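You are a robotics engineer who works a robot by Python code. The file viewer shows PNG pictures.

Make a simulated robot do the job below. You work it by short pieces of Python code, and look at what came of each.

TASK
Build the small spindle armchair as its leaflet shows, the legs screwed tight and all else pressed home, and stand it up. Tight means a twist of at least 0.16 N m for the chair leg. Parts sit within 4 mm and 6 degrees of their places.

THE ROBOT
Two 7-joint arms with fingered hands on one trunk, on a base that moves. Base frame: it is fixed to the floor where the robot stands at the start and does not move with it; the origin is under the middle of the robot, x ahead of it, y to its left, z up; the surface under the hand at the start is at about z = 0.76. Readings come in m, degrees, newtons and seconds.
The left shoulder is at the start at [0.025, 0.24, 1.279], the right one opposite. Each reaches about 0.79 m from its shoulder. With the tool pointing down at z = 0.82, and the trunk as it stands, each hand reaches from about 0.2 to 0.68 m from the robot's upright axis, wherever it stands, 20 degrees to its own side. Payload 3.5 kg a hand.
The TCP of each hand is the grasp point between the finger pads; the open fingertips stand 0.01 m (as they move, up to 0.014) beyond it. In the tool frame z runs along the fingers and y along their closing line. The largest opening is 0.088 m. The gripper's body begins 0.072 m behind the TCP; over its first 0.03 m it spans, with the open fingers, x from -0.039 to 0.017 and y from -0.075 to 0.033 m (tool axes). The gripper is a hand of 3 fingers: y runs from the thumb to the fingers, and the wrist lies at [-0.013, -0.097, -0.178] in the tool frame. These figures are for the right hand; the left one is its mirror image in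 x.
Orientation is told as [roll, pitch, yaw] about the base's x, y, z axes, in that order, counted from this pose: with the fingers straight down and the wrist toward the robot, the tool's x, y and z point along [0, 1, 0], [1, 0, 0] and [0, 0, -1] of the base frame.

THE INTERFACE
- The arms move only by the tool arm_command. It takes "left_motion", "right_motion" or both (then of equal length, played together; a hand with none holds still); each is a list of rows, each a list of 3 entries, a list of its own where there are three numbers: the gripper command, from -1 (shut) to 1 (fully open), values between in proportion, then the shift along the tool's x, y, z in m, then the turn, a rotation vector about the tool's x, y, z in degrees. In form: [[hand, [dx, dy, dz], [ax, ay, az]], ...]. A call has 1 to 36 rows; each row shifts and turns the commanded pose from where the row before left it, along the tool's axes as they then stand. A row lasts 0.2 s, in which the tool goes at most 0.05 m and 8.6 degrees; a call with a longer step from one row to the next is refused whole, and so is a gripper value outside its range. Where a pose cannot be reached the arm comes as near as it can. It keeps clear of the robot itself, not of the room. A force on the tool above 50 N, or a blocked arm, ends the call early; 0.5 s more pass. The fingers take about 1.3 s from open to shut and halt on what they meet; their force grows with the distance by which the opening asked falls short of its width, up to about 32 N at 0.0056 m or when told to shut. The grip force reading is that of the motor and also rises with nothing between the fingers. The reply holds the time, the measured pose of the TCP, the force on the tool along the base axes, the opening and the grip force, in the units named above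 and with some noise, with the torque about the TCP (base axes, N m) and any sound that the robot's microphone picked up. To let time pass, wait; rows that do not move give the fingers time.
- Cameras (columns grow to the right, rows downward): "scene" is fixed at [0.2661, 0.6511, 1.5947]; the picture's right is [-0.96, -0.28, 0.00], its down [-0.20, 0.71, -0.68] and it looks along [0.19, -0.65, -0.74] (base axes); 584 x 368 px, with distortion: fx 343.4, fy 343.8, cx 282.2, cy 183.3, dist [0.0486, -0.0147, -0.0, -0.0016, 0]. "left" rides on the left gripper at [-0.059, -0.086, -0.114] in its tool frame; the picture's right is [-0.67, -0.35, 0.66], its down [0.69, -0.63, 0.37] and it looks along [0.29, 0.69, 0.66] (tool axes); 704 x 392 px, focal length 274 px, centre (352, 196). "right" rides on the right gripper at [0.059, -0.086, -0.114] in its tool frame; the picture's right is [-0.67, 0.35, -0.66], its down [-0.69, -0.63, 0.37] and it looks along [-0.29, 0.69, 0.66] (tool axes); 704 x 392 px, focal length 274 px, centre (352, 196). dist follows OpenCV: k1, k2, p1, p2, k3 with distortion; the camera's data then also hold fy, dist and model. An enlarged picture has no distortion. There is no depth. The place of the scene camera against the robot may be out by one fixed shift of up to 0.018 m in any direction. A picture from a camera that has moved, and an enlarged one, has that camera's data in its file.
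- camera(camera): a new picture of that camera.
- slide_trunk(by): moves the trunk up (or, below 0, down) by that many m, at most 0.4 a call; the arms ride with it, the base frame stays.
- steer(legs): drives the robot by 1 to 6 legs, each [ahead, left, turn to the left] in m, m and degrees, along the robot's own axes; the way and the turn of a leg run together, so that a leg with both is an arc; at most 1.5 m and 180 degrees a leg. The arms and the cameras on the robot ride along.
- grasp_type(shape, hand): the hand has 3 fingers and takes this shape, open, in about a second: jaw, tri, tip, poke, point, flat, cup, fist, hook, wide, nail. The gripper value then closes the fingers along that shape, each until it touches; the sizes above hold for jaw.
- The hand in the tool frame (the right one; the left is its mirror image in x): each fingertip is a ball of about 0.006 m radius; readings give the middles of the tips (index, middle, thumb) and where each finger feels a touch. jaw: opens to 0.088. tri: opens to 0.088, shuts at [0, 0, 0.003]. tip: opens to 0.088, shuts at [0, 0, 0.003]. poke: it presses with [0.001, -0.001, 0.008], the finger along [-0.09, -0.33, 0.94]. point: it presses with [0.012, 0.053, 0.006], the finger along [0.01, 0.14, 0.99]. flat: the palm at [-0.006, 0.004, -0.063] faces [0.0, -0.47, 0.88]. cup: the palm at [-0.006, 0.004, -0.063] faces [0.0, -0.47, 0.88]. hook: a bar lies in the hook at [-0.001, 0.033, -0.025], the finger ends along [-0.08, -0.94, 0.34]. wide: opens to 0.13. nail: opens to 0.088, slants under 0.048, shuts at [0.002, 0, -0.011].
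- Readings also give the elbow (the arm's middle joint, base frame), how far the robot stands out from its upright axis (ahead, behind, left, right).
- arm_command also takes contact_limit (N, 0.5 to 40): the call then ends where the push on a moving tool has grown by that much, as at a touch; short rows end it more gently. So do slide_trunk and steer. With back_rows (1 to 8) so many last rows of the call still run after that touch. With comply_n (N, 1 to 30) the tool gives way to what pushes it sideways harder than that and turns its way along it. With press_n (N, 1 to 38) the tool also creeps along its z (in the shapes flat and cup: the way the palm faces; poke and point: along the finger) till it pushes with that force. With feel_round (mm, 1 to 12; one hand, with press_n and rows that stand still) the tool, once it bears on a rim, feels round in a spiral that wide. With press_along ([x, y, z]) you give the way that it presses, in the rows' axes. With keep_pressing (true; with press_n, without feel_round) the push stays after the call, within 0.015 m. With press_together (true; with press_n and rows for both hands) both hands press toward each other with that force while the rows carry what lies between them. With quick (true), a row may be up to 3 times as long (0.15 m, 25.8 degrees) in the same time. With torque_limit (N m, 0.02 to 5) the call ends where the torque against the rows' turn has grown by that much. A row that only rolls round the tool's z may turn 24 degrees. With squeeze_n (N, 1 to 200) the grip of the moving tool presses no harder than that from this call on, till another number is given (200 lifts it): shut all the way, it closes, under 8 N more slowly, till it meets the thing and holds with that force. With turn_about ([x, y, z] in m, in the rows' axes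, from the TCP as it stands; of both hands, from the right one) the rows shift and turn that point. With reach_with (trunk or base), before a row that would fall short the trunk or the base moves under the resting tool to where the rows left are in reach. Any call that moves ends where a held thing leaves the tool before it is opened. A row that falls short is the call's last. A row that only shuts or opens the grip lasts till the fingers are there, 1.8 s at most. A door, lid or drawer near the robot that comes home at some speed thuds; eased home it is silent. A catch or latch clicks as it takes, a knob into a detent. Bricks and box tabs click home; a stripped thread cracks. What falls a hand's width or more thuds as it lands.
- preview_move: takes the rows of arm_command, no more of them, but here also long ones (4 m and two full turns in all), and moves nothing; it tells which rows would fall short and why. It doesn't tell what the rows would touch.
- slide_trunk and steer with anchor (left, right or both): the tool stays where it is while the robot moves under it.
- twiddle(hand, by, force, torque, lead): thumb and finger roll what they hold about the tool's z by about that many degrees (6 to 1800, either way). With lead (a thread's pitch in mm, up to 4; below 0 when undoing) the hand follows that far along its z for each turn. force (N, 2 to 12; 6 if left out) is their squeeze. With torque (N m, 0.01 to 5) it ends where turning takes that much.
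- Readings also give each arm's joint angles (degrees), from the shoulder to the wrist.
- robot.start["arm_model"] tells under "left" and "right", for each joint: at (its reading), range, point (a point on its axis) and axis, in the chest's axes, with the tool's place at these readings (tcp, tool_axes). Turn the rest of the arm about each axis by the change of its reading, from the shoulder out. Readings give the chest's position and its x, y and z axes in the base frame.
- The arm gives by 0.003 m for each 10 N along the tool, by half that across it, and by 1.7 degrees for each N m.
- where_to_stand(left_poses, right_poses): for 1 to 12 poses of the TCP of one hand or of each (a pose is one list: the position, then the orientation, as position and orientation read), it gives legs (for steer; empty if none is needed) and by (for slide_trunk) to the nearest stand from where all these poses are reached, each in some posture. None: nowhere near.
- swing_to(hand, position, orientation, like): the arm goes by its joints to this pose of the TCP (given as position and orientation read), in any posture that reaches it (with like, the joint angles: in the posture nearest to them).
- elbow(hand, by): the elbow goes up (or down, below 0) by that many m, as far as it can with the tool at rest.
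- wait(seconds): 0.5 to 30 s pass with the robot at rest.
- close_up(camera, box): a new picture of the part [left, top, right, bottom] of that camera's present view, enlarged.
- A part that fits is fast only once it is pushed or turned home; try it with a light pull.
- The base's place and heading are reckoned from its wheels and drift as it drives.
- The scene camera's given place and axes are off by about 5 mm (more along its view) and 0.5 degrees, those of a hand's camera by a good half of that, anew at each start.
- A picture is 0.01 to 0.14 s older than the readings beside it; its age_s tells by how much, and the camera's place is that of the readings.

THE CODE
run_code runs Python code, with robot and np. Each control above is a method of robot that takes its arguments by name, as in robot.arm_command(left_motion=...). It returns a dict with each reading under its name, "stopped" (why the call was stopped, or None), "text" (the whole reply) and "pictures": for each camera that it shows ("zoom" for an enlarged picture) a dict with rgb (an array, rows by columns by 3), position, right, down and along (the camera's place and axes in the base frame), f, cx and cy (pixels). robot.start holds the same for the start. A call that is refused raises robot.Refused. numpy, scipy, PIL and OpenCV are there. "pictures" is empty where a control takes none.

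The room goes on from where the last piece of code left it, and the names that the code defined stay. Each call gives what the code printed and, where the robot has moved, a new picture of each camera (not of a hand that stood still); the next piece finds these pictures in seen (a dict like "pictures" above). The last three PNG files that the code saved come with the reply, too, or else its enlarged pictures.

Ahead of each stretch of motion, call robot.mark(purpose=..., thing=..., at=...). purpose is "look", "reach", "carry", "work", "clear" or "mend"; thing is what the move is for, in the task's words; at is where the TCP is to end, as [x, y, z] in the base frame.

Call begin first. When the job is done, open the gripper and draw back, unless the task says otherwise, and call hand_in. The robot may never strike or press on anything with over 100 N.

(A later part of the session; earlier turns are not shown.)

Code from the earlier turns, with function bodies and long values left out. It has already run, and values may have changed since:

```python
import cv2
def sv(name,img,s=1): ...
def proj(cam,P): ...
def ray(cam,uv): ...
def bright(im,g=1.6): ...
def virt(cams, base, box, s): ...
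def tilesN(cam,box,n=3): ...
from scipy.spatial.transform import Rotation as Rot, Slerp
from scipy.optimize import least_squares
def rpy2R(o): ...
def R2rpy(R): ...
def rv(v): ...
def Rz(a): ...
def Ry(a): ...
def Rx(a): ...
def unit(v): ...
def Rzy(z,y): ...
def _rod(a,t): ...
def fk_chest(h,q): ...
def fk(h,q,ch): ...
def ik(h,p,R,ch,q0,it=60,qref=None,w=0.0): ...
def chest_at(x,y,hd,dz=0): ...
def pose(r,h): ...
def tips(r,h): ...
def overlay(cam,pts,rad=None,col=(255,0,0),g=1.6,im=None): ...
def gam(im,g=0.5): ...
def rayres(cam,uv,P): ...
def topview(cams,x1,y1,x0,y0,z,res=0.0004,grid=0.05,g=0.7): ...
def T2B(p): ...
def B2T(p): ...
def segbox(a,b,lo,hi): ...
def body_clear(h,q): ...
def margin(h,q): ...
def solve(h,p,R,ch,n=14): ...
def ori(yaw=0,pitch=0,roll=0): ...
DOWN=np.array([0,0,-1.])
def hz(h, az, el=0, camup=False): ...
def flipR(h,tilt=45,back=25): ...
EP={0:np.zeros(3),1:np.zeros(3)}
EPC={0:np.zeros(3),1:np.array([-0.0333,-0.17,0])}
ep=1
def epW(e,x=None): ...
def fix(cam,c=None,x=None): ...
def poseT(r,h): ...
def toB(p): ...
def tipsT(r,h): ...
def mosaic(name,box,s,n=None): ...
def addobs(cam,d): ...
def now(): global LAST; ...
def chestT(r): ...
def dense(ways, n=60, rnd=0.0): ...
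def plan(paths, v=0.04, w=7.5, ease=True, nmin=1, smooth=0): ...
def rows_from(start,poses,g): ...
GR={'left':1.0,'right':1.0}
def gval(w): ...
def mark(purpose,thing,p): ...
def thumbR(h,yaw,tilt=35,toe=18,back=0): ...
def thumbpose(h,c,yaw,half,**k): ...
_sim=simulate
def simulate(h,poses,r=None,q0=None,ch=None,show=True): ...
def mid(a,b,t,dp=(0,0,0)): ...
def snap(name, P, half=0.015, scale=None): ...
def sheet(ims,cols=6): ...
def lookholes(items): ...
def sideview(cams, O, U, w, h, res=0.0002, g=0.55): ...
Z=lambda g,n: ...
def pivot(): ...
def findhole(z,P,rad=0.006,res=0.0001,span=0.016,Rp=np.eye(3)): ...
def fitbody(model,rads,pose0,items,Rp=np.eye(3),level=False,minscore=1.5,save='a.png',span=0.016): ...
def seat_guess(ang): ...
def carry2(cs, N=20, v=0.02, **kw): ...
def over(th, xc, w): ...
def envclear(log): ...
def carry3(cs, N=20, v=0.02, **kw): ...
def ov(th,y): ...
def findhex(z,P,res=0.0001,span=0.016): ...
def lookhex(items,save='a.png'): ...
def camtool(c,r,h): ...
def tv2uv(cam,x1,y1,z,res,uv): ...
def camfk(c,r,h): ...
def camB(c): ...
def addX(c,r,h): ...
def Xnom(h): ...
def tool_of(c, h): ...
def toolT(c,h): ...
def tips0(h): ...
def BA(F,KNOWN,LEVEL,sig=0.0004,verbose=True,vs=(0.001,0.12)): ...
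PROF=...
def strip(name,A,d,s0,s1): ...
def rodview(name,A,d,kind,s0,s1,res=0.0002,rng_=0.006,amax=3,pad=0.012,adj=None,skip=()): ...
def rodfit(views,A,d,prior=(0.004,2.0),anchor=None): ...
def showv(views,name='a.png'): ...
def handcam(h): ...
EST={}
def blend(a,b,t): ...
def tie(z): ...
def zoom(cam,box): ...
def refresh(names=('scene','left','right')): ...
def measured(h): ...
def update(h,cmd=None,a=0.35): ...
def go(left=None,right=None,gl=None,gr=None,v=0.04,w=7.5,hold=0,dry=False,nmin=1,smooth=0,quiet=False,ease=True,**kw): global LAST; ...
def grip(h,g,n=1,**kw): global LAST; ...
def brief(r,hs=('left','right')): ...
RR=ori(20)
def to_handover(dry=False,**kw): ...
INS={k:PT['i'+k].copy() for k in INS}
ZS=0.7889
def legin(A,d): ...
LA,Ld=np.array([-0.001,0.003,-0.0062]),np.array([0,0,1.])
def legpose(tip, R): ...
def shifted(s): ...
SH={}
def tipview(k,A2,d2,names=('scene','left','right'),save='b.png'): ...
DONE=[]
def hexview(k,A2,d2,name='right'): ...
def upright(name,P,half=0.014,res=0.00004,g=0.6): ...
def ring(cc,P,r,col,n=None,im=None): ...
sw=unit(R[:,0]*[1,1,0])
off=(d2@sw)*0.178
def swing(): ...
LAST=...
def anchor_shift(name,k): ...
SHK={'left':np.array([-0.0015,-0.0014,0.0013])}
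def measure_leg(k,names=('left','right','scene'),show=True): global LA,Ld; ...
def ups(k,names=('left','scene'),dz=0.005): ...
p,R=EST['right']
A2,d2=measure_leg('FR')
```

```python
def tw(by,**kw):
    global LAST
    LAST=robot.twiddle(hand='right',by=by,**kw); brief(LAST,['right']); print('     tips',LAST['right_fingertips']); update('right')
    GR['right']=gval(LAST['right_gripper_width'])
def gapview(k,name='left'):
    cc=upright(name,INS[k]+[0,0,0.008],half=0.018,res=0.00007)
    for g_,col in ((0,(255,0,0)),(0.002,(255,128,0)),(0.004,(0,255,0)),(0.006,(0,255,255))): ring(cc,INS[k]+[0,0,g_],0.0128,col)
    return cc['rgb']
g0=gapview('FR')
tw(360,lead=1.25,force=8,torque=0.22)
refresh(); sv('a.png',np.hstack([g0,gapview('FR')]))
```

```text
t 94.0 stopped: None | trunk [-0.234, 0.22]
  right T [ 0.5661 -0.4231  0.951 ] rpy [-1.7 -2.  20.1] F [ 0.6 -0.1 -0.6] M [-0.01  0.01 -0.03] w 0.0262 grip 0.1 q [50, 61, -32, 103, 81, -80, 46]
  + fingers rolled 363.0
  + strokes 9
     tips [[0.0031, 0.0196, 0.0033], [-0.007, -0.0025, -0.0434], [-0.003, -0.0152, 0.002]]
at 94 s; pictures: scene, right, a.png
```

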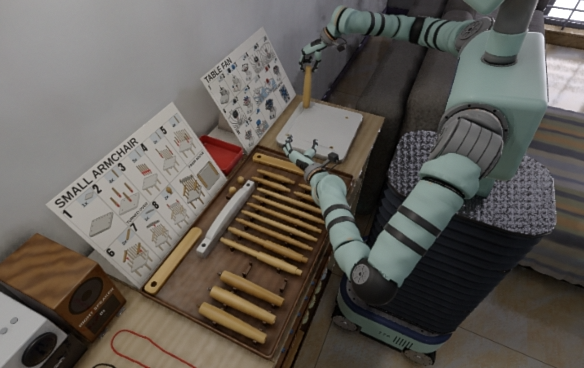

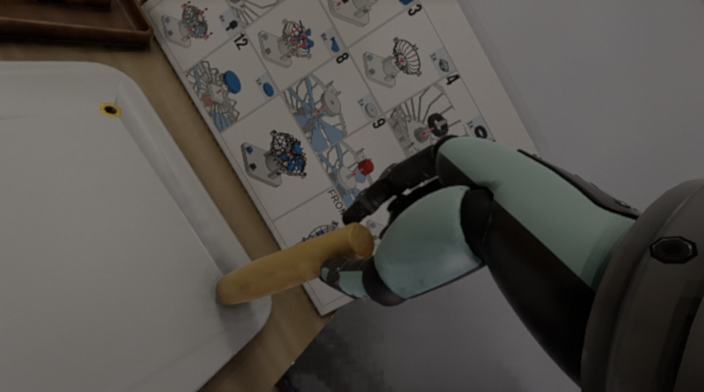

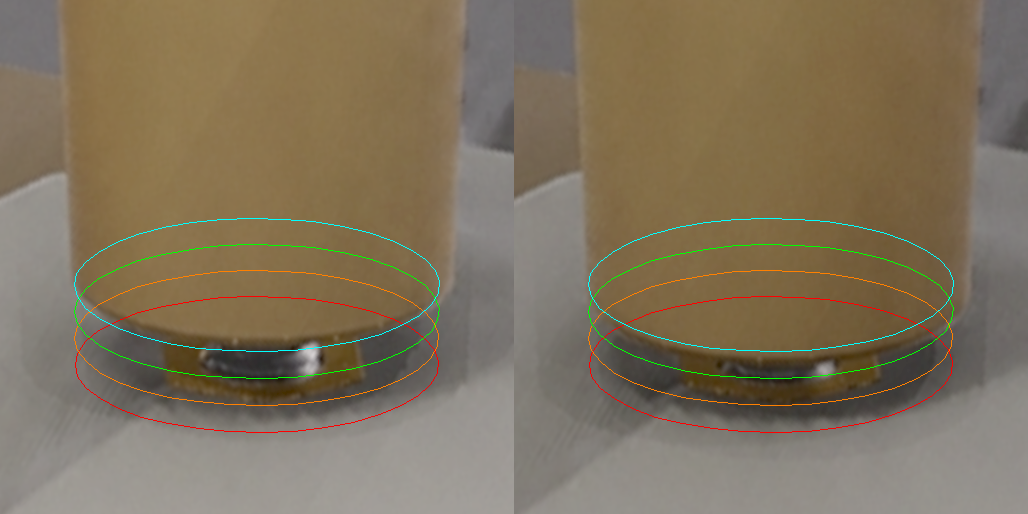

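```python
p,R=EST['right']
r=go(right=[(np.r_[INS['FR'][:2]+[-0.0008,0],p[2]],RR)],v=0.004,w=1.5,quiet=True)
g0=gapview('FR')
tw(1200,lead=1.35,force=8,torque=0.22)
refresh(); sv('a.png',np.hstack([g0,gapview('FR')]))
```

```text
t 156.4 stopped: None | trunk [-0.234, 0.22]
  right T [ 0.5673 -0.4235  0.9477] rpy [-0.2 -0.1 20.2] F [-0.3  0.1 -0.3] mean [ 1.19  0.08 -0.09] M [ 0.05 -0.03 -0.02] w 0.0216 grip 0.0 q [51, 61, -33, 100, 84, -81, 44]
  + fingers rolled 1203.0
  + strokes 30
     tips [[0.0055, 0.0169, 0.0039], [-0.0067, -0.0023, -0.0435], [-0.0056, -0.0171, 0.0026]]
at 156 s; pictures: scene, right, a.png
```

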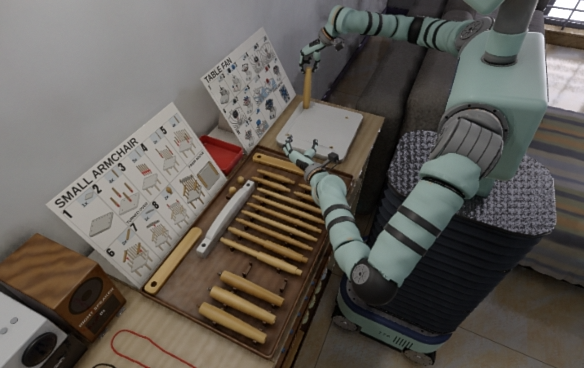

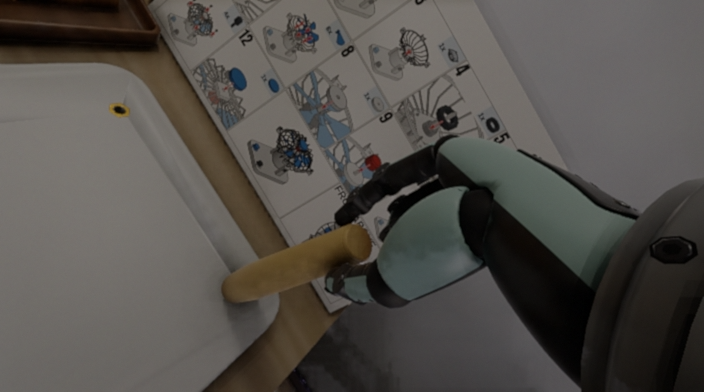

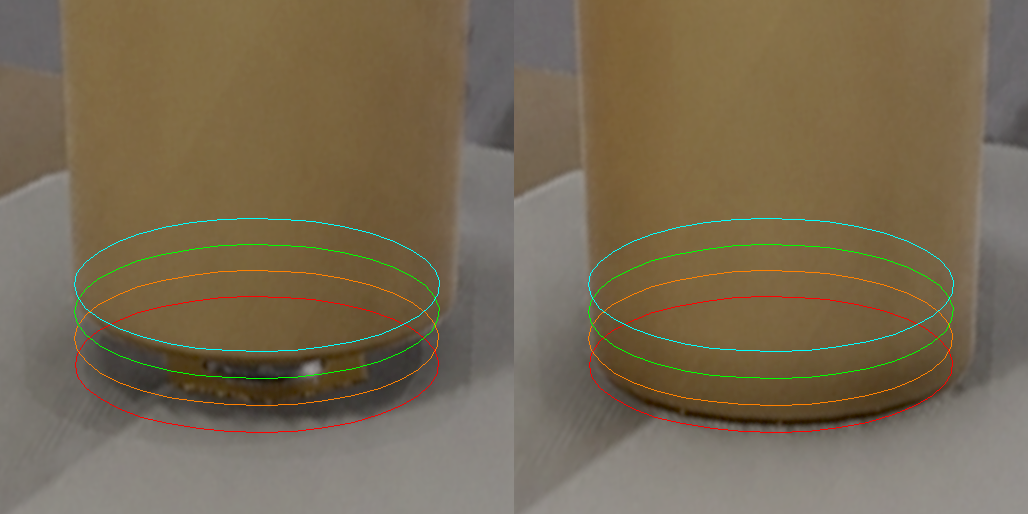

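```python
g0=gapview('FR')
tw(400,lead=1.5,force=8,torque=0.22); print(LAST['text'][-500:])
refresh(); sv('a.png',np.hstack([g0,gapview('FR')]))
```

```text
t 226.8 stopped: it turns too hard, or the strokes slip, at about 0.04 N m | trunk [-0.234, 0.22]
  right T [ 0.566  -0.4233  0.9445] rpy [-0.3  0.1 40.3] F [ 0.7 -0.3  1. ] M [-0.01  0.03 -0.02] w 0.0383 grip 0.1 q [52, 61, -34, 94, 99, -76, 14]
  + fingers rolled 391.0
  + strokes 13
     tips [[0.0007, 0.025, 0.0035], [-0.0082, -0.0036, -0.0396], [-0.0002, -0.0262, 0.0025]]
0262, 0.0025]]
right_joint angles: [52.1, 61.4, -33.5, 93.5, 98.8, -75.9, 14.5]
right_elbow: [0.136, -0.6612, 1.0775]
trunk travel left (down, up): [-0.234, 0.22]
robot x, y, heading: [-0.0333, -0.1701, -9.9]
stands out: [0.607, 0.248, 0.54, 0.539]
chest position: [-0.0202, -0.1674, 1.1557]
chest axes: [[0.9775, -0.1647, -0.1318], [0.1662, 0.9861, 0.0002], [0.13, -0.0221, 0.9913]]
stops so far: 1
fingers rolled: 391.0
strokes: 13
stopped: it turns too hard, or the strokes slip, at about 0.04 N m
at 227 s; pictures: scene, right, a.png
```

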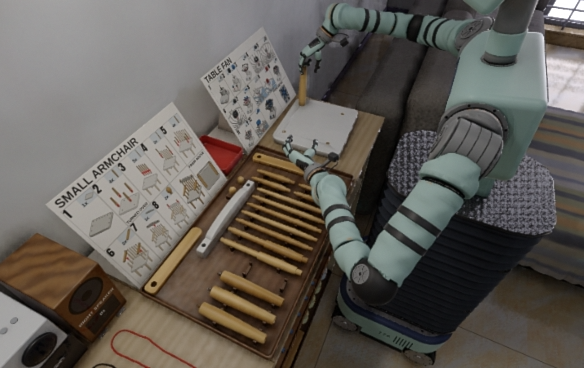

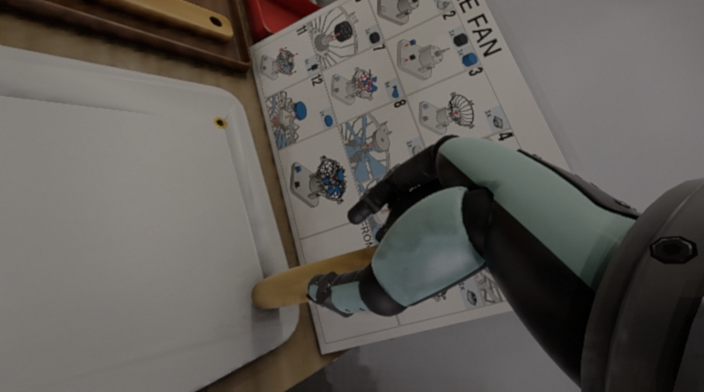

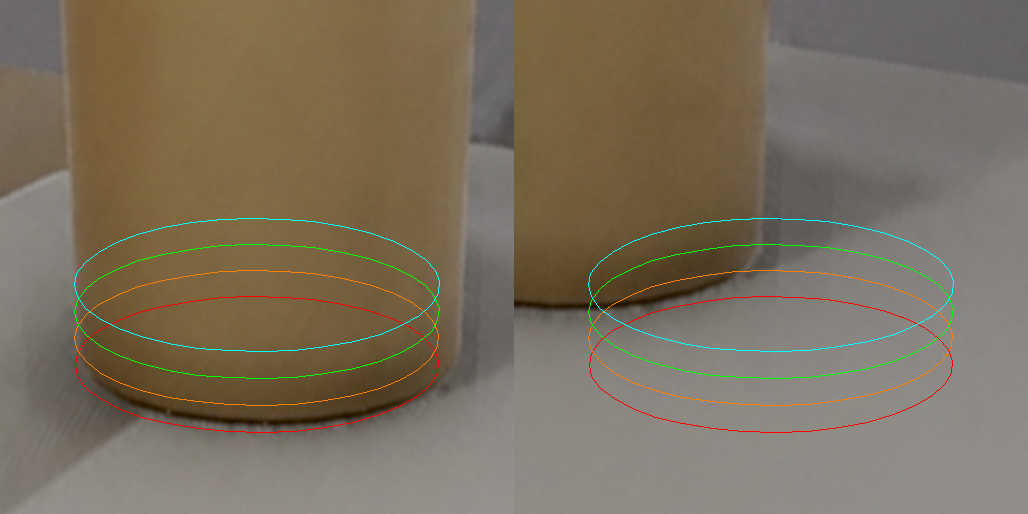

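```python
sD=mosaic('scene',[255,55,385,175],9); sv('b.png',gam(sD['rgb'],0.7))
sv('c.png',topview([sD],0.68,-0.13,0.25,-0.56,ZS,0.0005))
```

```text
at 227 s; pictures: b.png, c.png
```

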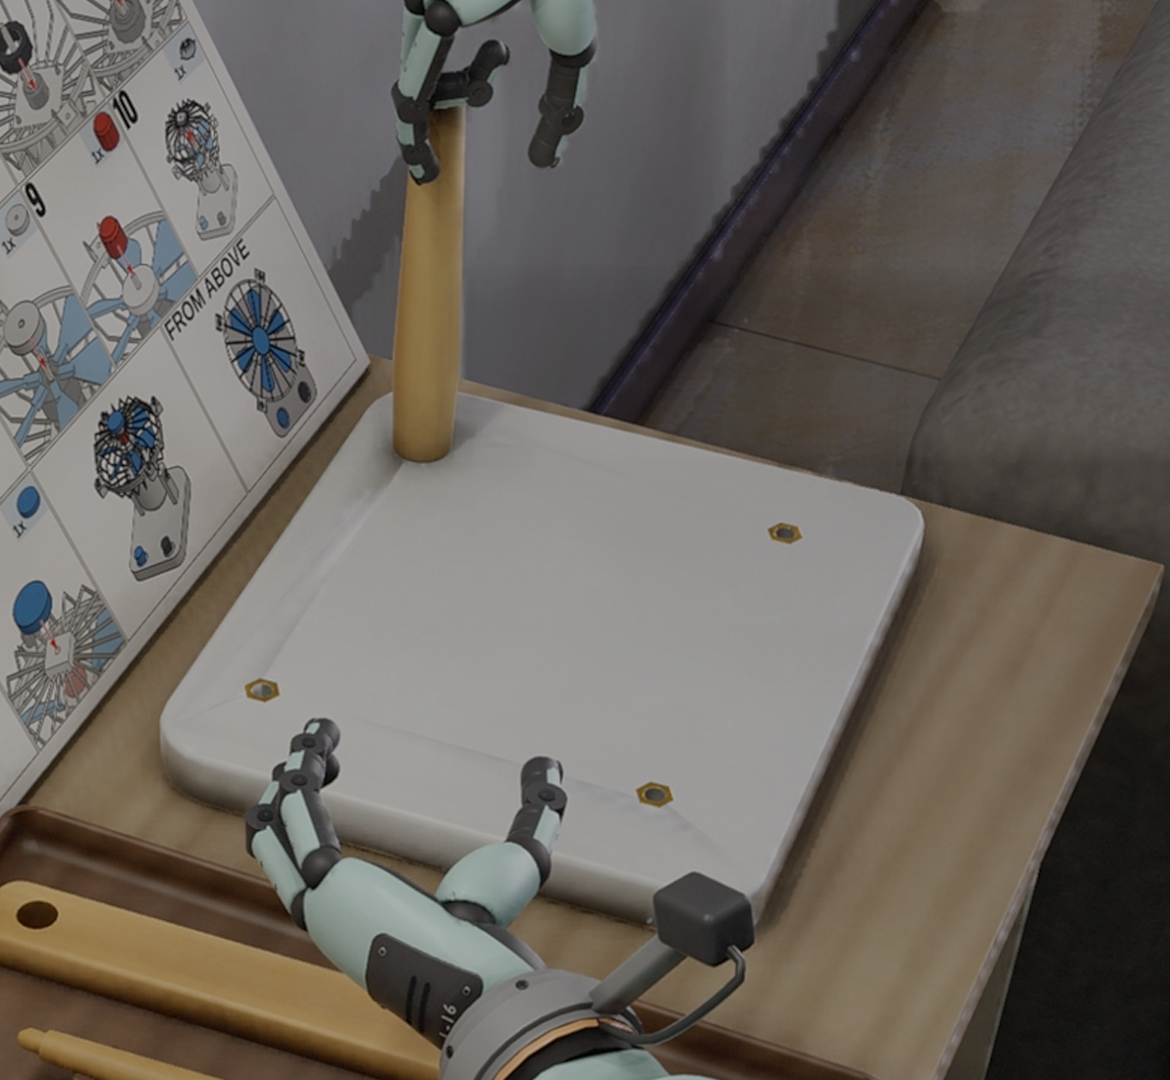

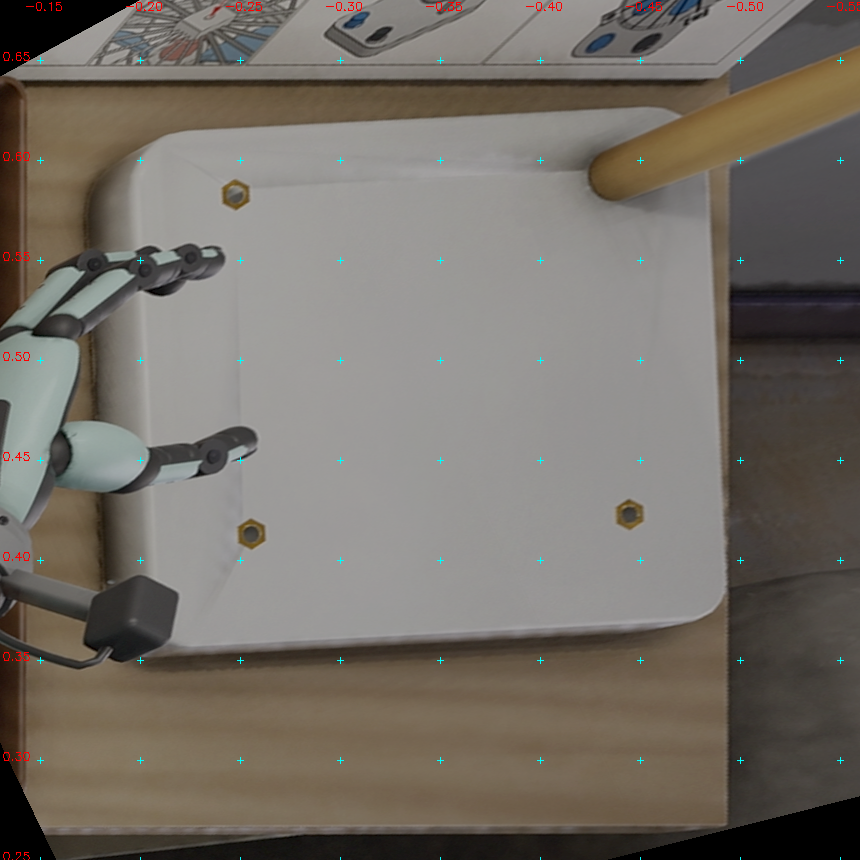

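```python
INSM={'FL':np.array([0.085,0.0947,0]),'FR':np.array([0.085,-0.0947,0]),'NL':np.array([-0.085,0.0947,0]),'NR':np.array([-0.085,-0.0947,0])}
def reseat(keys,guess=None):
    global SYAW
    refresh(('scene',)); ob={}
    for k in keys:
        P=INS[k] if guess is None else np.r_[guess[k],ZS]; z=snap('scene',P); uv,Q,r_,o=findhex(z,P)
        if abs(r_-0.007)<0.0005: ob[k]=Q
    x0=np.r_[np.mean([INS[k][:2] for k in INS],0),SYAW]
    s=least_squares(lambda x:np.r_[np.concatenate([(Rz(x[2])@INSM[k])[:2]+x[:2]-ob[k][:2] for k in ob]),(x[2]-SYAW)*1e-5],x0)
    old={k:INS[k].copy() for k in INS}; SYAW=s.x[2]
    for k in INS: INS[k]=Rz(s.x[2])@INSM[k]+[s.x[0],s.x[1],ZS]
    print('seat',s.x,'from',list(ob),'res mm',np.round(np.abs(s.fun).max()*1000,1),'moved',{k:np.round((INS[k]-old[k])[:2]*1000,1).tolist() for k in ('FR','NL')})
SYAW=1.9
reseat(['FL','NL','NR'],dict(FL=(0.583,-0.2475),NL=(0.413,-0.2555),NR=(0.423,-0.4445))); print(INS)
DONE=['FR']
p,R=EST['right']; mark('mend','chair leg',np.r_[INS['FR'][:2],0.945])
r=go(right=[(p+[0,0,0.028],R),(np.r_[INS['FR'][:2],0.985],ori(55))],v=0.02,quiet=True)
LAST=robot.grasp_type(shape='jaw',hand='right'); GR['right']=1.0
r=go(right=[(np.r_[INS['FR'][:2],0.975],ori(55))],gr=gval(0.045),quiet=True,hold=2)
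refresh(); A=INS['FR']+[0,0,0.173]
vs=[rodview('right',A,DOWN,'leg',0.01,0.165),rodview('scene',A,DOWN,'leg',0.03,0.165)]; showv(vs); print(rodfit(vs,A,DOWN),A)
```

```text
seat [ 0.5029 -0.346   2.7937] from ['FL', 'NL', 'NR'] res mm 0.4 moved {'FR': [22.9, -12.9], 'NL': [20.3, -15.8]}
{'FL': array([ 0.5832, -0.2473,  0.7889]), 'FR': array([ 0.5924, -0.4365,  0.7889]), 'NL': array([ 0.4134, -0.2556,  0.7889]), 'NR': array([ 0.4226, -0.4448,  0.7889])}
(array([ 0.5921, -0.4367,  0.9619]), array([ 0.0043,  0.0006, -1.    ])) [ 0.5924 -0.4365  0.9619]
at 230 s; pictures: scene, right, a.png
```

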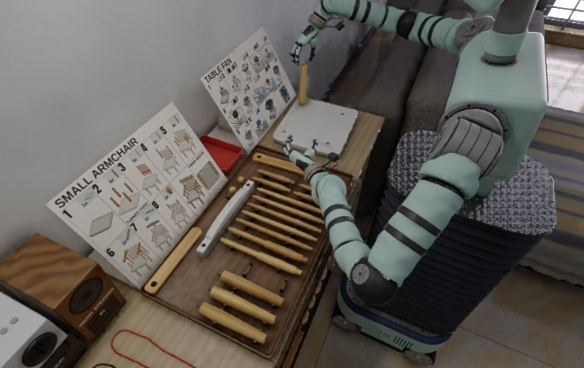

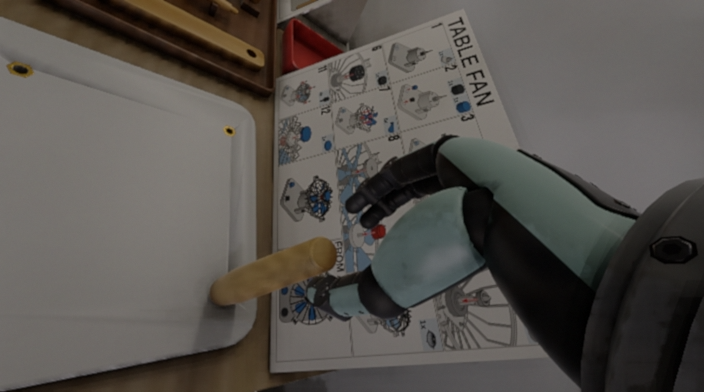

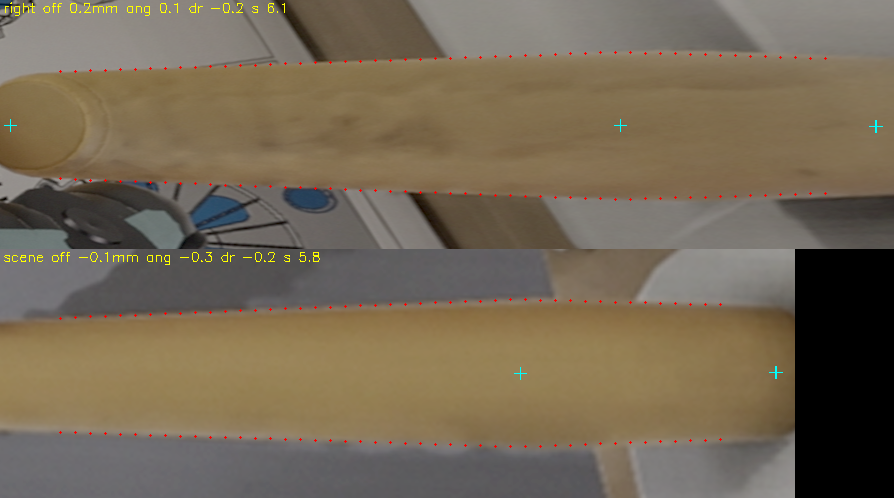

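```python
def legskin(k,name='left'):
    A=INS[k]; zs=strip(name,A,np.array([0,0,1.]),0.0,0.15); cs=[shifted(SH.get(name,0))(fix(z)) for z in zs]; C=cs[0]['position']; a0=np.arctan2(*(C-A)[[1,0]])
    an=np.radians(np.arange(-70,70.1,0.5)); zz=np.arange(0.15,0.003,-0.0003); rr=np.interp(0.173-zz,*PROF['leg'].T)
    P=np.stack([A[0]+rr[:,None]*np.cos(a0+an),A[1]+rr[:,None]*np.sin(a0+an),A[2]+zz[:,None]+0*an],-1); acc=np.zeros(P.shape); wt=np.zeros(P.shape[:2])
    for c in cs:
        q=proj(c,P.reshape(-1,3)).reshape(*P.shape[:2],2).astype(np.float32); H_,W_=c['rgb'].shape[:2]; m=np.minimum(np.minimum(q[...,0],W_-1-q[...,0]),np.minimum(q[...,1],H_-1-q[...,1])).clip(0,30)
        acc+=cv2.remap(c['rgb'],q[...,0],q[...,1],cv2.INTER_CUBIC)*m[...,None]; wt+=m
    g=(acc/np.maximum(wt,1e-6)[...,None]).mean(2); g=cv2.GaussianBlur(g,(0,0),1.5); g=g/np.maximum(cv2.GaussianBlur(g,(0,0),14),1)
    return np.repeat(np.clip(128+(g-1)*2500,0,255).astype(np.uint8)[...,None],3,2)
def jawon(k,yaw,z=0.946):
    R=ori(yaw); return (np.r_[INS[k][:2],z]-R@[-0.0015,0,0],R)
def twist(deg,lim,step=3,hold=0):
    global LAST
    n=int(round(deg/step)); rows=[[-1,[0,0,0],[0,0,step]] for _ in range(n)]+Z(-1,hold)
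    y0=R2rpy(EST['right'][1])[2]
    LAST=robot.arm_command(right_motion=rows,torque_limit=lim,turn_about=[-0.0015,0,0]); brief(LAST,['right']); update('right'); print('   turned',round(y0-R2rpy(EST['right'][1])[2],1),'tips',LAST['right_fingertips'])
sk0=legskin('FR')
mark('work','chair leg',jawon('FR',55)[0])
r=go(right=[jawon('FR',55)],v=0.015,quiet=True)
grip('right',-1,n=3,squeeze_n=200); update('right')
twist(60,0.22)
LAST=robot.wait(seconds=0.5); brief(LAST,['right'])
refresh(); sv('a.png',np.hstack([sk0,legskin('FR')]))
```

```text
t 233.6 stopped: None | trunk [-0.234, 0.22]
  right T [ 0.5916 -0.4354  0.9452] rpy [-0.1  0.1 55. ] F [-4.6  2.2  0.8] mean [-0.34  0.2   0.11] M [0.07 0.01 0.11] w 0.0129 grip 25.8 q [57, 56, -32, 78, 112, -84, -9]
     touch [[0.0011, 0.0091, 0.0029], [-0.0069, 0.0087, 0.0032], [0.0005, -0.0111, 0.002]]
     tips [[0.0018, 0.0125, 0.003], [-0.0087, 0.0125, 0.0028], [0.0008, -0.0151, 0.0019]]
t 236.1 stopped: stopped in row 11 (right hand): the held thing left the tool; the commanded pose is now the measured one | trunk [-0.234, 0.22]
  right T [ 0.5942 -0.432   0.9454] rpy [ 0.3  0.1 27.9] F [3.6 2.5 0.5] M [0.02 0.   0.05] w 0.004 grip 31.7 q [55, 60, -36, 90, 91, -74, 27]
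     touch [None, [-0.0106, -0.0028, 0.0], None]
  + stopped in row 11 (right hand) the held thing left the tool; the commanded pose is now the measured one
   turned 27.1 tips [[0.0048, 0.0068, 0.0036], [-0.0097, 0.0001, -0.0007], [0.0017, 0.0043, -0.0026]]
t 236.7 stopped: None | trunk [-0.234, 0.22]
  right T [ 0.594  -0.4322  0.9455] rpy [ 0.3  0.1 27.9] F [2.4 1.3 0.6] mean [2.92 1.55 0.9 ] M [-0.04  0.    0.03] w 0.0034 grip 0.1 q [55, 60, -36, 90, 91, -75, 27]
at 237 s; pictures: scene, right, a.png
```

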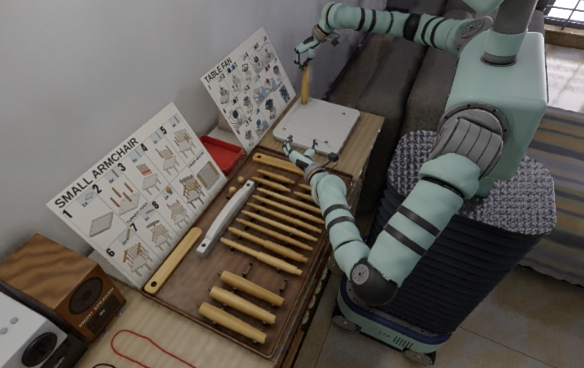

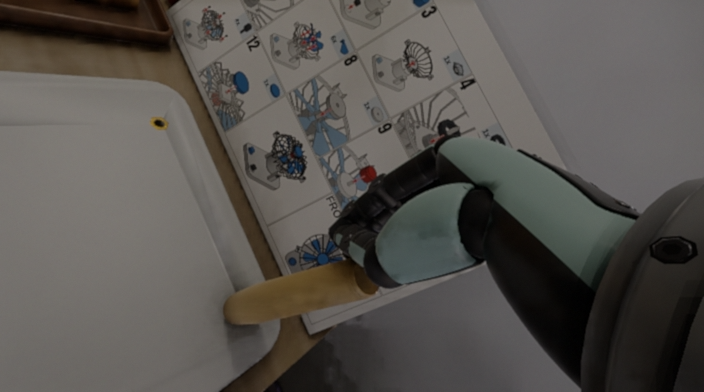

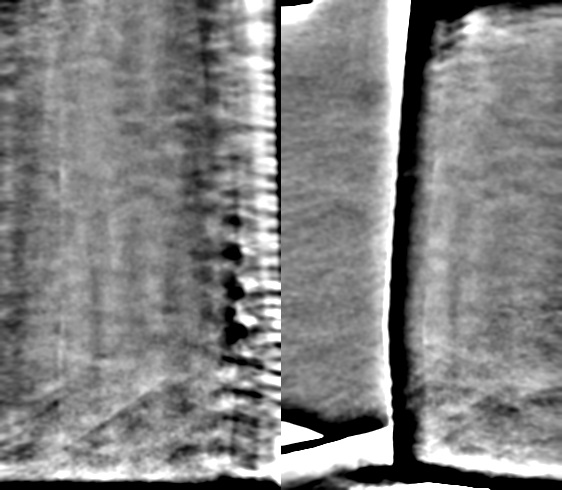

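```python
p,R=EST['right']; mark('mend','chair leg',p+[0,0,0.05])
r=go(right=[(p+0.004*R[:,0]+[0,0,0.005],R),(p+0.006*R[:,0]+[0,0,0.04],R)],gr=-1,v=0.02,quiet=True)
sD=mosaic('scene',[255,80,385,175],6)
sv('c.png',topview([sD],0.68,-0.13,0.25,-0.56,ZS,0.0005))
```

```text
at 238 s; pictures: scene, right, c.png
```

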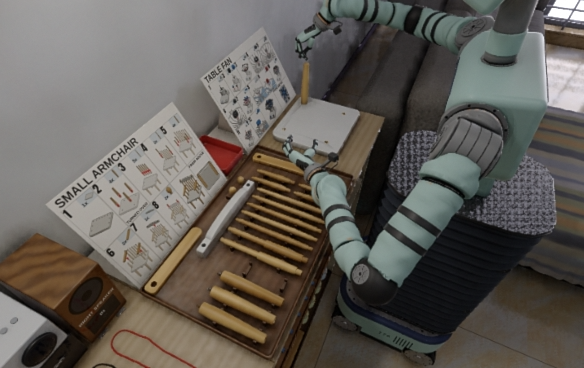

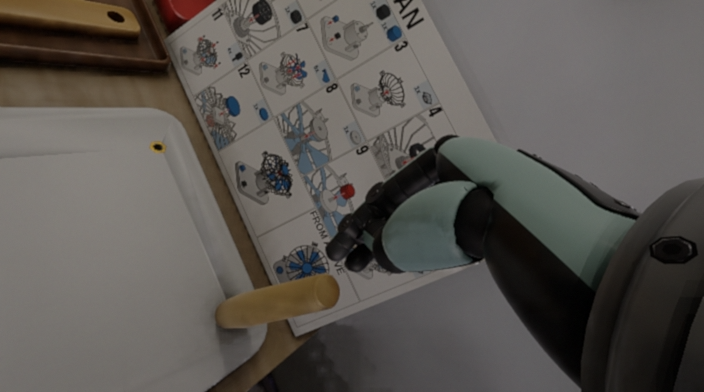

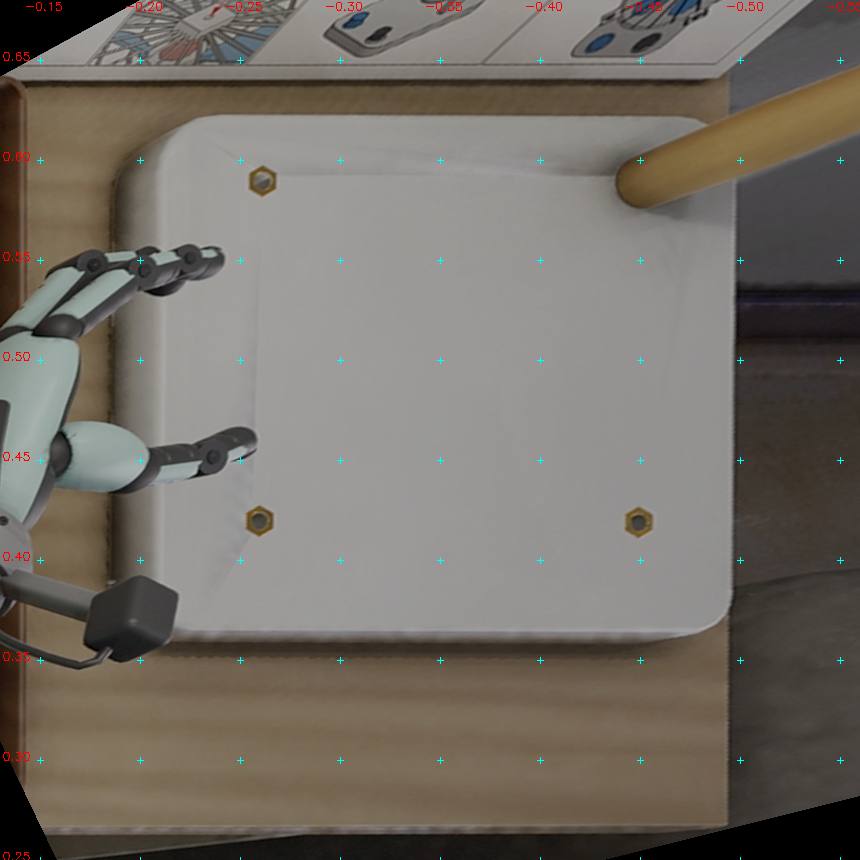

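```python
reseat(['FL','NL','NR'],dict(FL=(0.59,-0.261),NL=(0.42,-0.2595),NR=(0.419,-0.449)))
def side(h,k,az,back=0.0,dip=15,z=0.872,depth=0.001,camup=True):
    R=hz(h,az,dip,camup); return (np.r_[INS[k][:2],z]-R[:,2]*(back+depth),R)
p,R=EST['right']; pre=side('right','FR',32,0.06)
m=blend((p,R),pre,0.55); m=(np.array([0.50,-0.45,0.98]),m[1])
pl=go(right=[m,pre,side('right','FR',32),side('right','FR',10),side('right','FR',-10)],dry=True,smooth=1)
```

```text
seat [ 0.5043 -0.355  -0.3817] from ['FL', 'NL', 'NR'] res mm 0.3 moved {'FR': [-3.7, -13.7], 'NL': [6.6, -4.1]}
right err 0.0002 margin 3 body -0.008 low elbow [ 0.108  -0.3926  0.8572] q end [ 24. -20.  15.  89. -72. -54. 159.]
    room clearance of forearm (0.001, array([ 0.0604, -0.5678,  0.8981]), 'sofa')
23 rows; ['every row is in reach', 'right fingertips at the last pose, as now bent (base frame): [[0.503, -0.538, 0.876], [0.499, -0.539, 0.863], [0.489, -0.557, 0.871]]']
at 238 s; pictures: scene, 596_zoom.png, 597_zoom.png, 598_zoom.png
```

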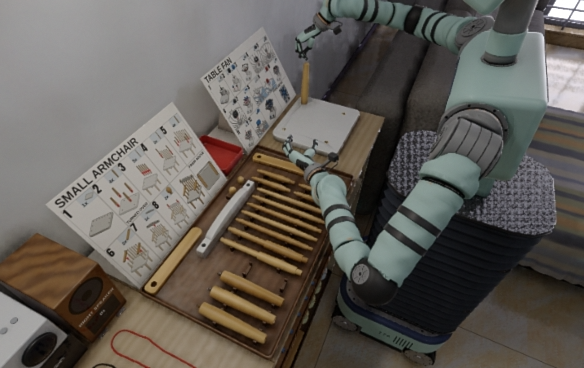

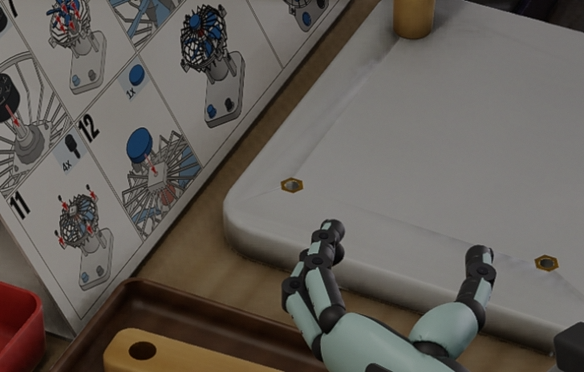

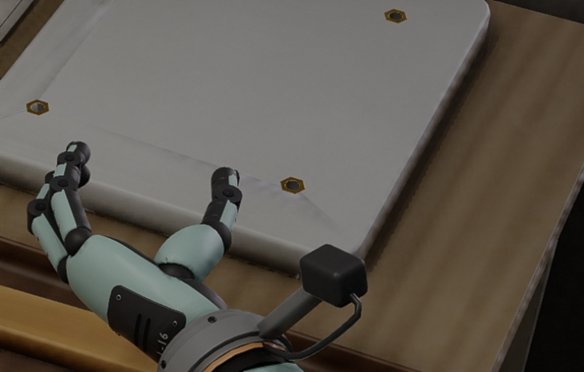

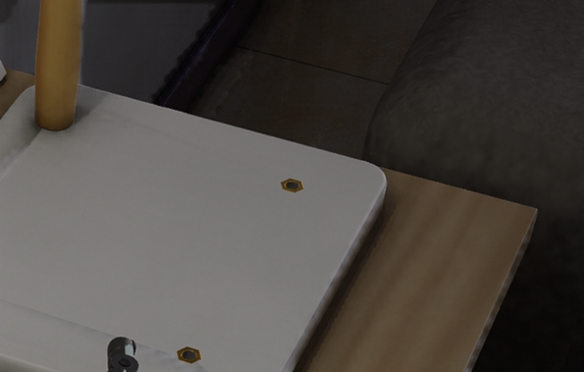

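```python
sv('a.png',np.zeros((8,8,3)))
for dip,az0 in ((25,-10),(20,-15),(30,-5)):
    pre=side('right','FR',az0,0.055,dip=dip,z=0.88,camup=False)
    m=blend((p,R),pre,0.55); m=(np.array([0.515,-0.43,0.985]),m[1])
    pl=go(right=[m,pre]+[side('right','FR',az0-a,dip=dip,z=0.88,camup=False) for a in (0,20,40)],dry=True,smooth=1,quiet=True)
    q,log=_sim('right',pl['right'],show=False); print(np.array([l[3] for l in log])[::3])
```

```text
right err 0.0002 margin 20 body 0.141 low elbow [ 0.1636 -0.5129  0.8929] q end [ 23.  24. -16. 105.   0. -64. -11.]
    room clearance of forearm (0.017, array([ 0.1551, -0.5869,  0.9332]), 'sofa')
19 rows; ['every row is in reach']
[[ 0.2575 -0.6302  1.101 ]
 [ 0.2139 -0.6594  1.0948]
 [ 0.1693 -0.6786  1.0849]
 [ 0.1437 -0.6768  1.0512]
 [ 0.1694 -0.6608  1.036 ]
 [ 0.1551 -0.5869  0.9332]
 [ 0.1636 -0.5129  0.8929]]
right err 0.0000 margin 18 body 0.143 low elbow [ 0.173  -0.5158  0.8982] q end [ 25.  26. -22. 102.  -9. -69.   1.]
    room clearance of forearm (0.019, array([ 0.1599, -0.5855,  0.9342]), 'sofa')
19 rows; ['every row is in reach']
[[ 0.2577 -0.6302  1.1014]
 [ 0.2157 -0.6586  1.0958]
 [ 0.1731 -0.6765  1.0828]
 [ 0.1439 -0.6708  1.0368]
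 [ 0.158  -0.6506  1.0081]
 [ 0.1599 -0.5855  0.9342]
 [ 0.173  -0.5158  0.8982]]
right err 0.0002 margin 22 body 0.144 low elbow [ 0.1617 -0.5182  0.8944] q end [ 22.  25. -12. 106.  13. -63. -20.]
    room clearance of forearm (0.016, array([ 0.1568, -0.5616,  0.9155]), 'sofa')
19 rows; ['every row is in reach']
[[ 0.2574 -0.6302  1.1008]
 [ 0.2131 -0.6596  1.0938]
 [ 0.168  -0.6794  1.0861]
 [ 0.1474 -0.6809  1.0659]
 [ 0.1882 -0.6681  1.077 ]
 [ 0.1564 -0.5918  0.9379]
 [ 0.1617 -0.5182  0.8944]]
at 238 s; pictures: scene, a.png
```

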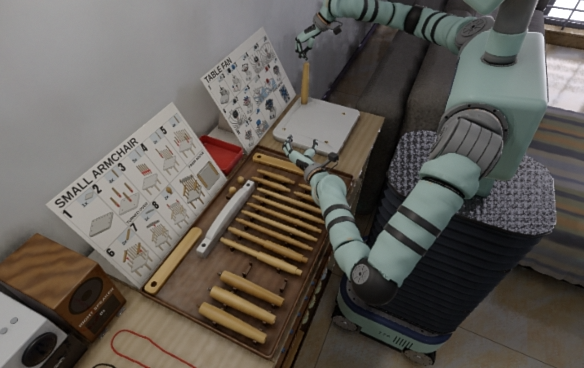

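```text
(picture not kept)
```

```python
def drive(dx,dy,dth=0):
    global LAST,ep
    LAST=robot.steer(legs=[[float(dx),float(dy),float(dth)]]); e=max(EP)+1; EP[e]=EP[ep].copy(); EPC[e]=EPC[ep].copy(); ep=e
    print('base',B2T(np.r_[LAST['robot x, y, heading'][:2],0]),LAST['robot x, y, heading'][2],LAST['stopped'])
    for h in ('left','right'): update(h)
def trunk(by,**kw):
    global LAST
    LAST=robot.slide_trunk(by=by,**kw); print('chest',chestT(LAST)[0],LAST['stopped'])
    for h in ('left','right'): update(h)
mark('reach','chair leg',side('right','FR',-10,dip=25,z=0.88,camup=False)[0])
trunk(0.05); drive(0,0.06); SHK={}
brief(LAST); refresh()
det=lookhex([('right','FL'),('right','NL'),('left','NR'),('left','NL'),('left','FL')])
p,R=EST['right']; dip,az0=25,-8
pre=side('right','FR',az0,0.055,dip=dip,z=0.88,camup=False); m=blend((p,R),pre,0.55); m=(np.array([0.52,-0.42,0.97]),m[1])
pl=go(right=[m,pre]+[side('right','FR',az0-a,dip=dip,z=0.88,camup=False) for a in (0,20,40)],dry=True,smooth=1,quiet=True)
q,log=_sim('right',pl['right'],show=False); print(np.array([l[3] for l in log])[::3])
```

```text
chest [-0.0057 -0.1672  1.2095] None
base [-0.0016 -0.106   0.    ] -9.5 None
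t 240.7 stopped: None | trunk [-0.285, 0.17]
  left T [ 0.4403 -0.0064  0.979 ] rpy [-90.1   0.2  15. ] F [-1.  -0.1 -0.2] M [-0.03 -0.01 -0.01] w 0.0619 grip 0.1 q [23, 56, -54, 118, 105, 27, 20]
  right T [ 0.5888 -0.3644  1.0358] rpy [ 0.1  0.1 27.9] F [0.4 1.  0.5] M [ 0.02 -0.04  0.02] w 0.0 grip 32.1 q [60, 61, -41, 87, 96, -76, 28]
0 right FL [ 0.5894 -0.2614  0.7889] d mm [-0.5 -0.6] r 7.2
1 left FL [ 0.5804 -0.2672  0.7889] d mm [-9.5 -6.3] r 9.4
right err 0.0002 margin 33 body 0.118 low elbow [ 0.1274 -0.4071  0.9271] q end [ 16.  13.   3.  92.   5. -41. -44.]
    room clearance of forearm (0.084, array([ 0.4112, -0.5229,  0.9711]), 'sofa')
19 rows; ['every row is in reach']
[[ 0.2469 -0.5616  1.1603]
 [ 0.1887 -0.598   1.1424]
 [ 0.1341 -0.6185  1.1306]
 [ 0.1248 -0.6182  1.1197]
 [ 0.1775 -0.5973  1.1209]
 [ 0.1231 -0.5126  0.9737]
 [ 0.1274 -0.4071  0.9271]]
at 241 s; pictures: scene, right, left, a.png
```

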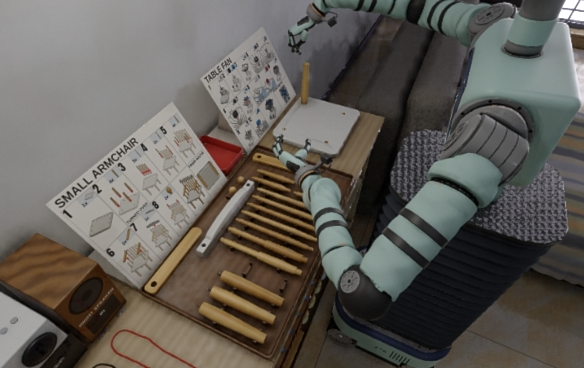

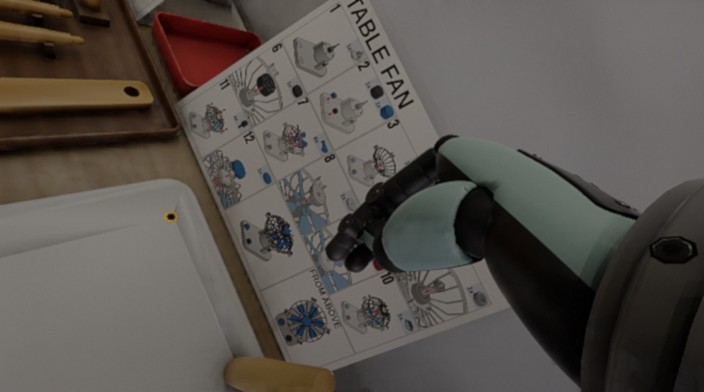

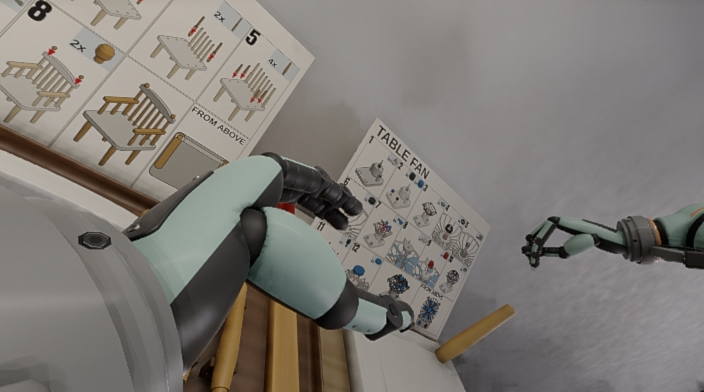

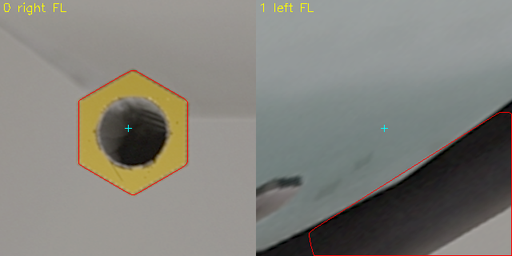

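```python
r=go(right=[m,pre],gr=gval(0.055),smooth=1)
def findleg(k,h):
    refresh((h,'scene')); A=INS[k]+[0,0,0.173]; v=rodview(h,A,DOWN,'leg',0.1,0.168,amax=1.5); v2=rodview(h,A,DOWN,'leg',0.005,0.168,amax=1.5); showv([v,v2])
    off=v2['n']*(v2['a']+v2['b']*(0.09-v2['sm'])); print('leg seen off by',np.round(off*1000,1),'dr',round(v2['dr']*1000,2)); return off
off=findleg('FR','right')
```

```text
t 244.3 stopped: None | trunk [-0.285, 0.17]
  right T [ 0.5398 -0.4446  0.9009] rpy [-65.1  -0.2  81.9] F [0.3 0.5 0.2] M [-0.    0.02 -0.01] w 0.0527 grip 0.1 q [25, 73, -48, 97, 38, 6, -47]
   off target right [ 1.3 -1.2 -1. ] mm [ 0.2 -0.1 -0.1] elbow [ 0.1312 -0.6181  1.1156]
leg seen off by [-0.5  1.5 -0. ] dr -0.04
at 244 s; pictures: scene, right, a.png
```

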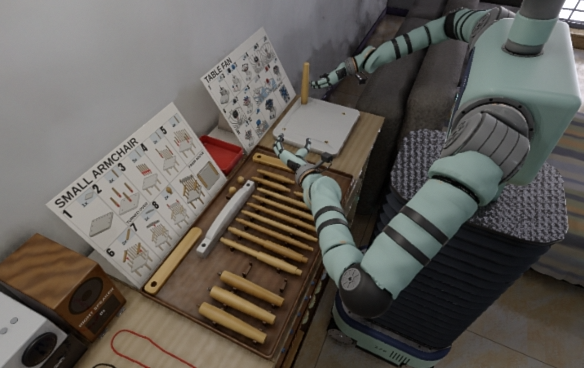

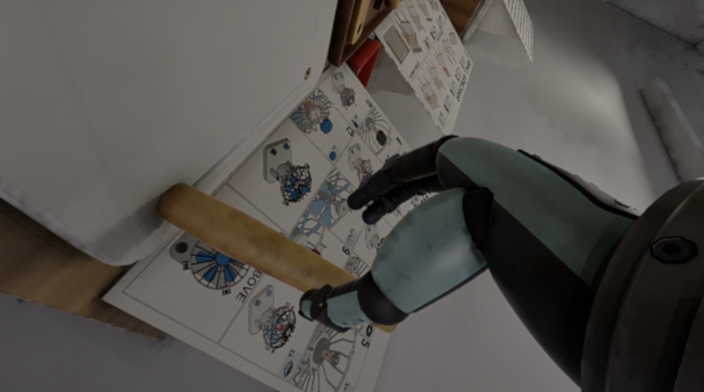

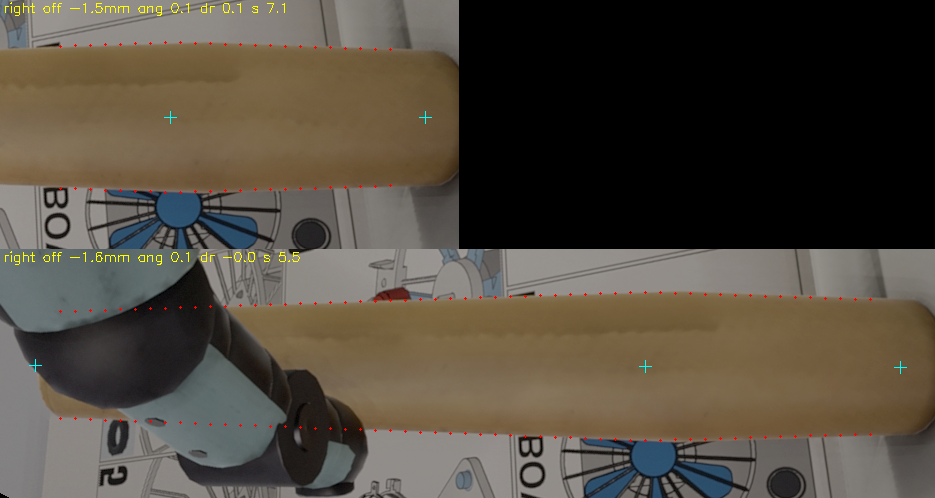

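```python
def mz(h):
    p,R=EST[h]; return B2T(LAST[h+'_torque'])[2]
def sidegrip(h,k,az,off,dip=25,z=0.88,camup=False,sq=200):
    p,R=side(h,k,az,dip=dip,z=z,camup=camup); p=p+off
    go(**{h:[(p,R)]},v=0.02,quiet=True); grip(h,-1,n=3,squeeze_n=sq); update(h)
def sidetwist(h,deg,step=2,lim=None,hold=2,quiet=False):
    global LAST
    p,R=EST[h]; ax=R.T@DOWN; n=int(round(abs(deg)/step)); rows=[[-1,[0,0,0],[float(x) for x in ax*step*np.sign(deg)]] for _ in range(n)]+Z(-1,hold)
    kw={} if lim is None else dict(torque_limit=lim)
    LAST=robot.arm_command(**{h+'_motion':rows},turn_about=[0,0,0.001],**kw); update(h)
    a=np.degrees(Rot.from_matrix(EST[h][1]@R.T).as_rotvec())[2]
    print('turned %.1f Mz %.2f'%(-a,mz(h)),'F',np.round(B2T(LAST.get(h+'_mean force',LAST[h+'_wrist_force'])),1),'grip',LAST[h+'_finger_force'],'tips',LAST[h+'_fingertips'],LAST['stopped'] or '', [l for l in LAST['text'].split('\n') if 'sound' in l or 'heard' in l])
    return mz(h)
mark('work','chair leg',side('right','FR',az0,dip=25,z=0.88,camup=False)[0])
sidegrip('right','FR',az0,off)
for i in range(4):
    m_=sidetwist('right',4)
    if m_>0.2 or LAST['stopped']: break
print(LAST['right_touch'],B2T(LAST['right_elbow']))
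```

```text
t 248.2 stopped: None | trunk [-0.285, 0.17]
  right T [ 0.5873 -0.4486  0.8789] rpy [-65.    0.   81.7] F [ 3.1 -1.6  2.5] mean [ 0.49 -0.2   0.34] M [-0.01  0.04  0.01] w 0.0162 grip 32.0 q [38, 68, -62, 82, 34, 14, -42]
     touch [[0.0047, 0.0132, 0.0027], [-0.0072, 0.0123, 0.0035], [0.0, -0.0128, 0.0019]]
     tips [[0.0035, 0.0144, 0.0034], [-0.008, 0.0149, 0.0046], [0.0001, -0.0162, 0.0016]]
turned 3.5 Mz 0.11 F [ 2.8 -0.4  1.5] grip 32.1 tips [[0.0035, 0.0144, 0.0034], [-0.0078, 0.0143, 0.0041], [0.0003, -0.0177, 0.0023]]  []
turned 3.8 Mz 0.15 F [ 3.  -0.4  0.3] grip 32.1 tips [[0.0059, 0.0142, 0.0031], [-0.0081, 0.0151, 0.0025], [0.0003, -0.0177, 0.0023]]  []
turned 4.0 Mz 0.21 F [ 4.  -0.3  1.9] grip 32.2 tips [[0.0065, 0.014, 0.0024], [-0.0101, 0.013, 0.0034], [0.0003, -0.0177, 0.0023]]  []
[[0.0071, 0.0115, 0.003], [-0.0083, 0.01, 0.002], [0.0004, -0.0138, 0.0023]] [ 0.1436 -0.5786  1.0424]
at 251 s; pictures: scene, right
```

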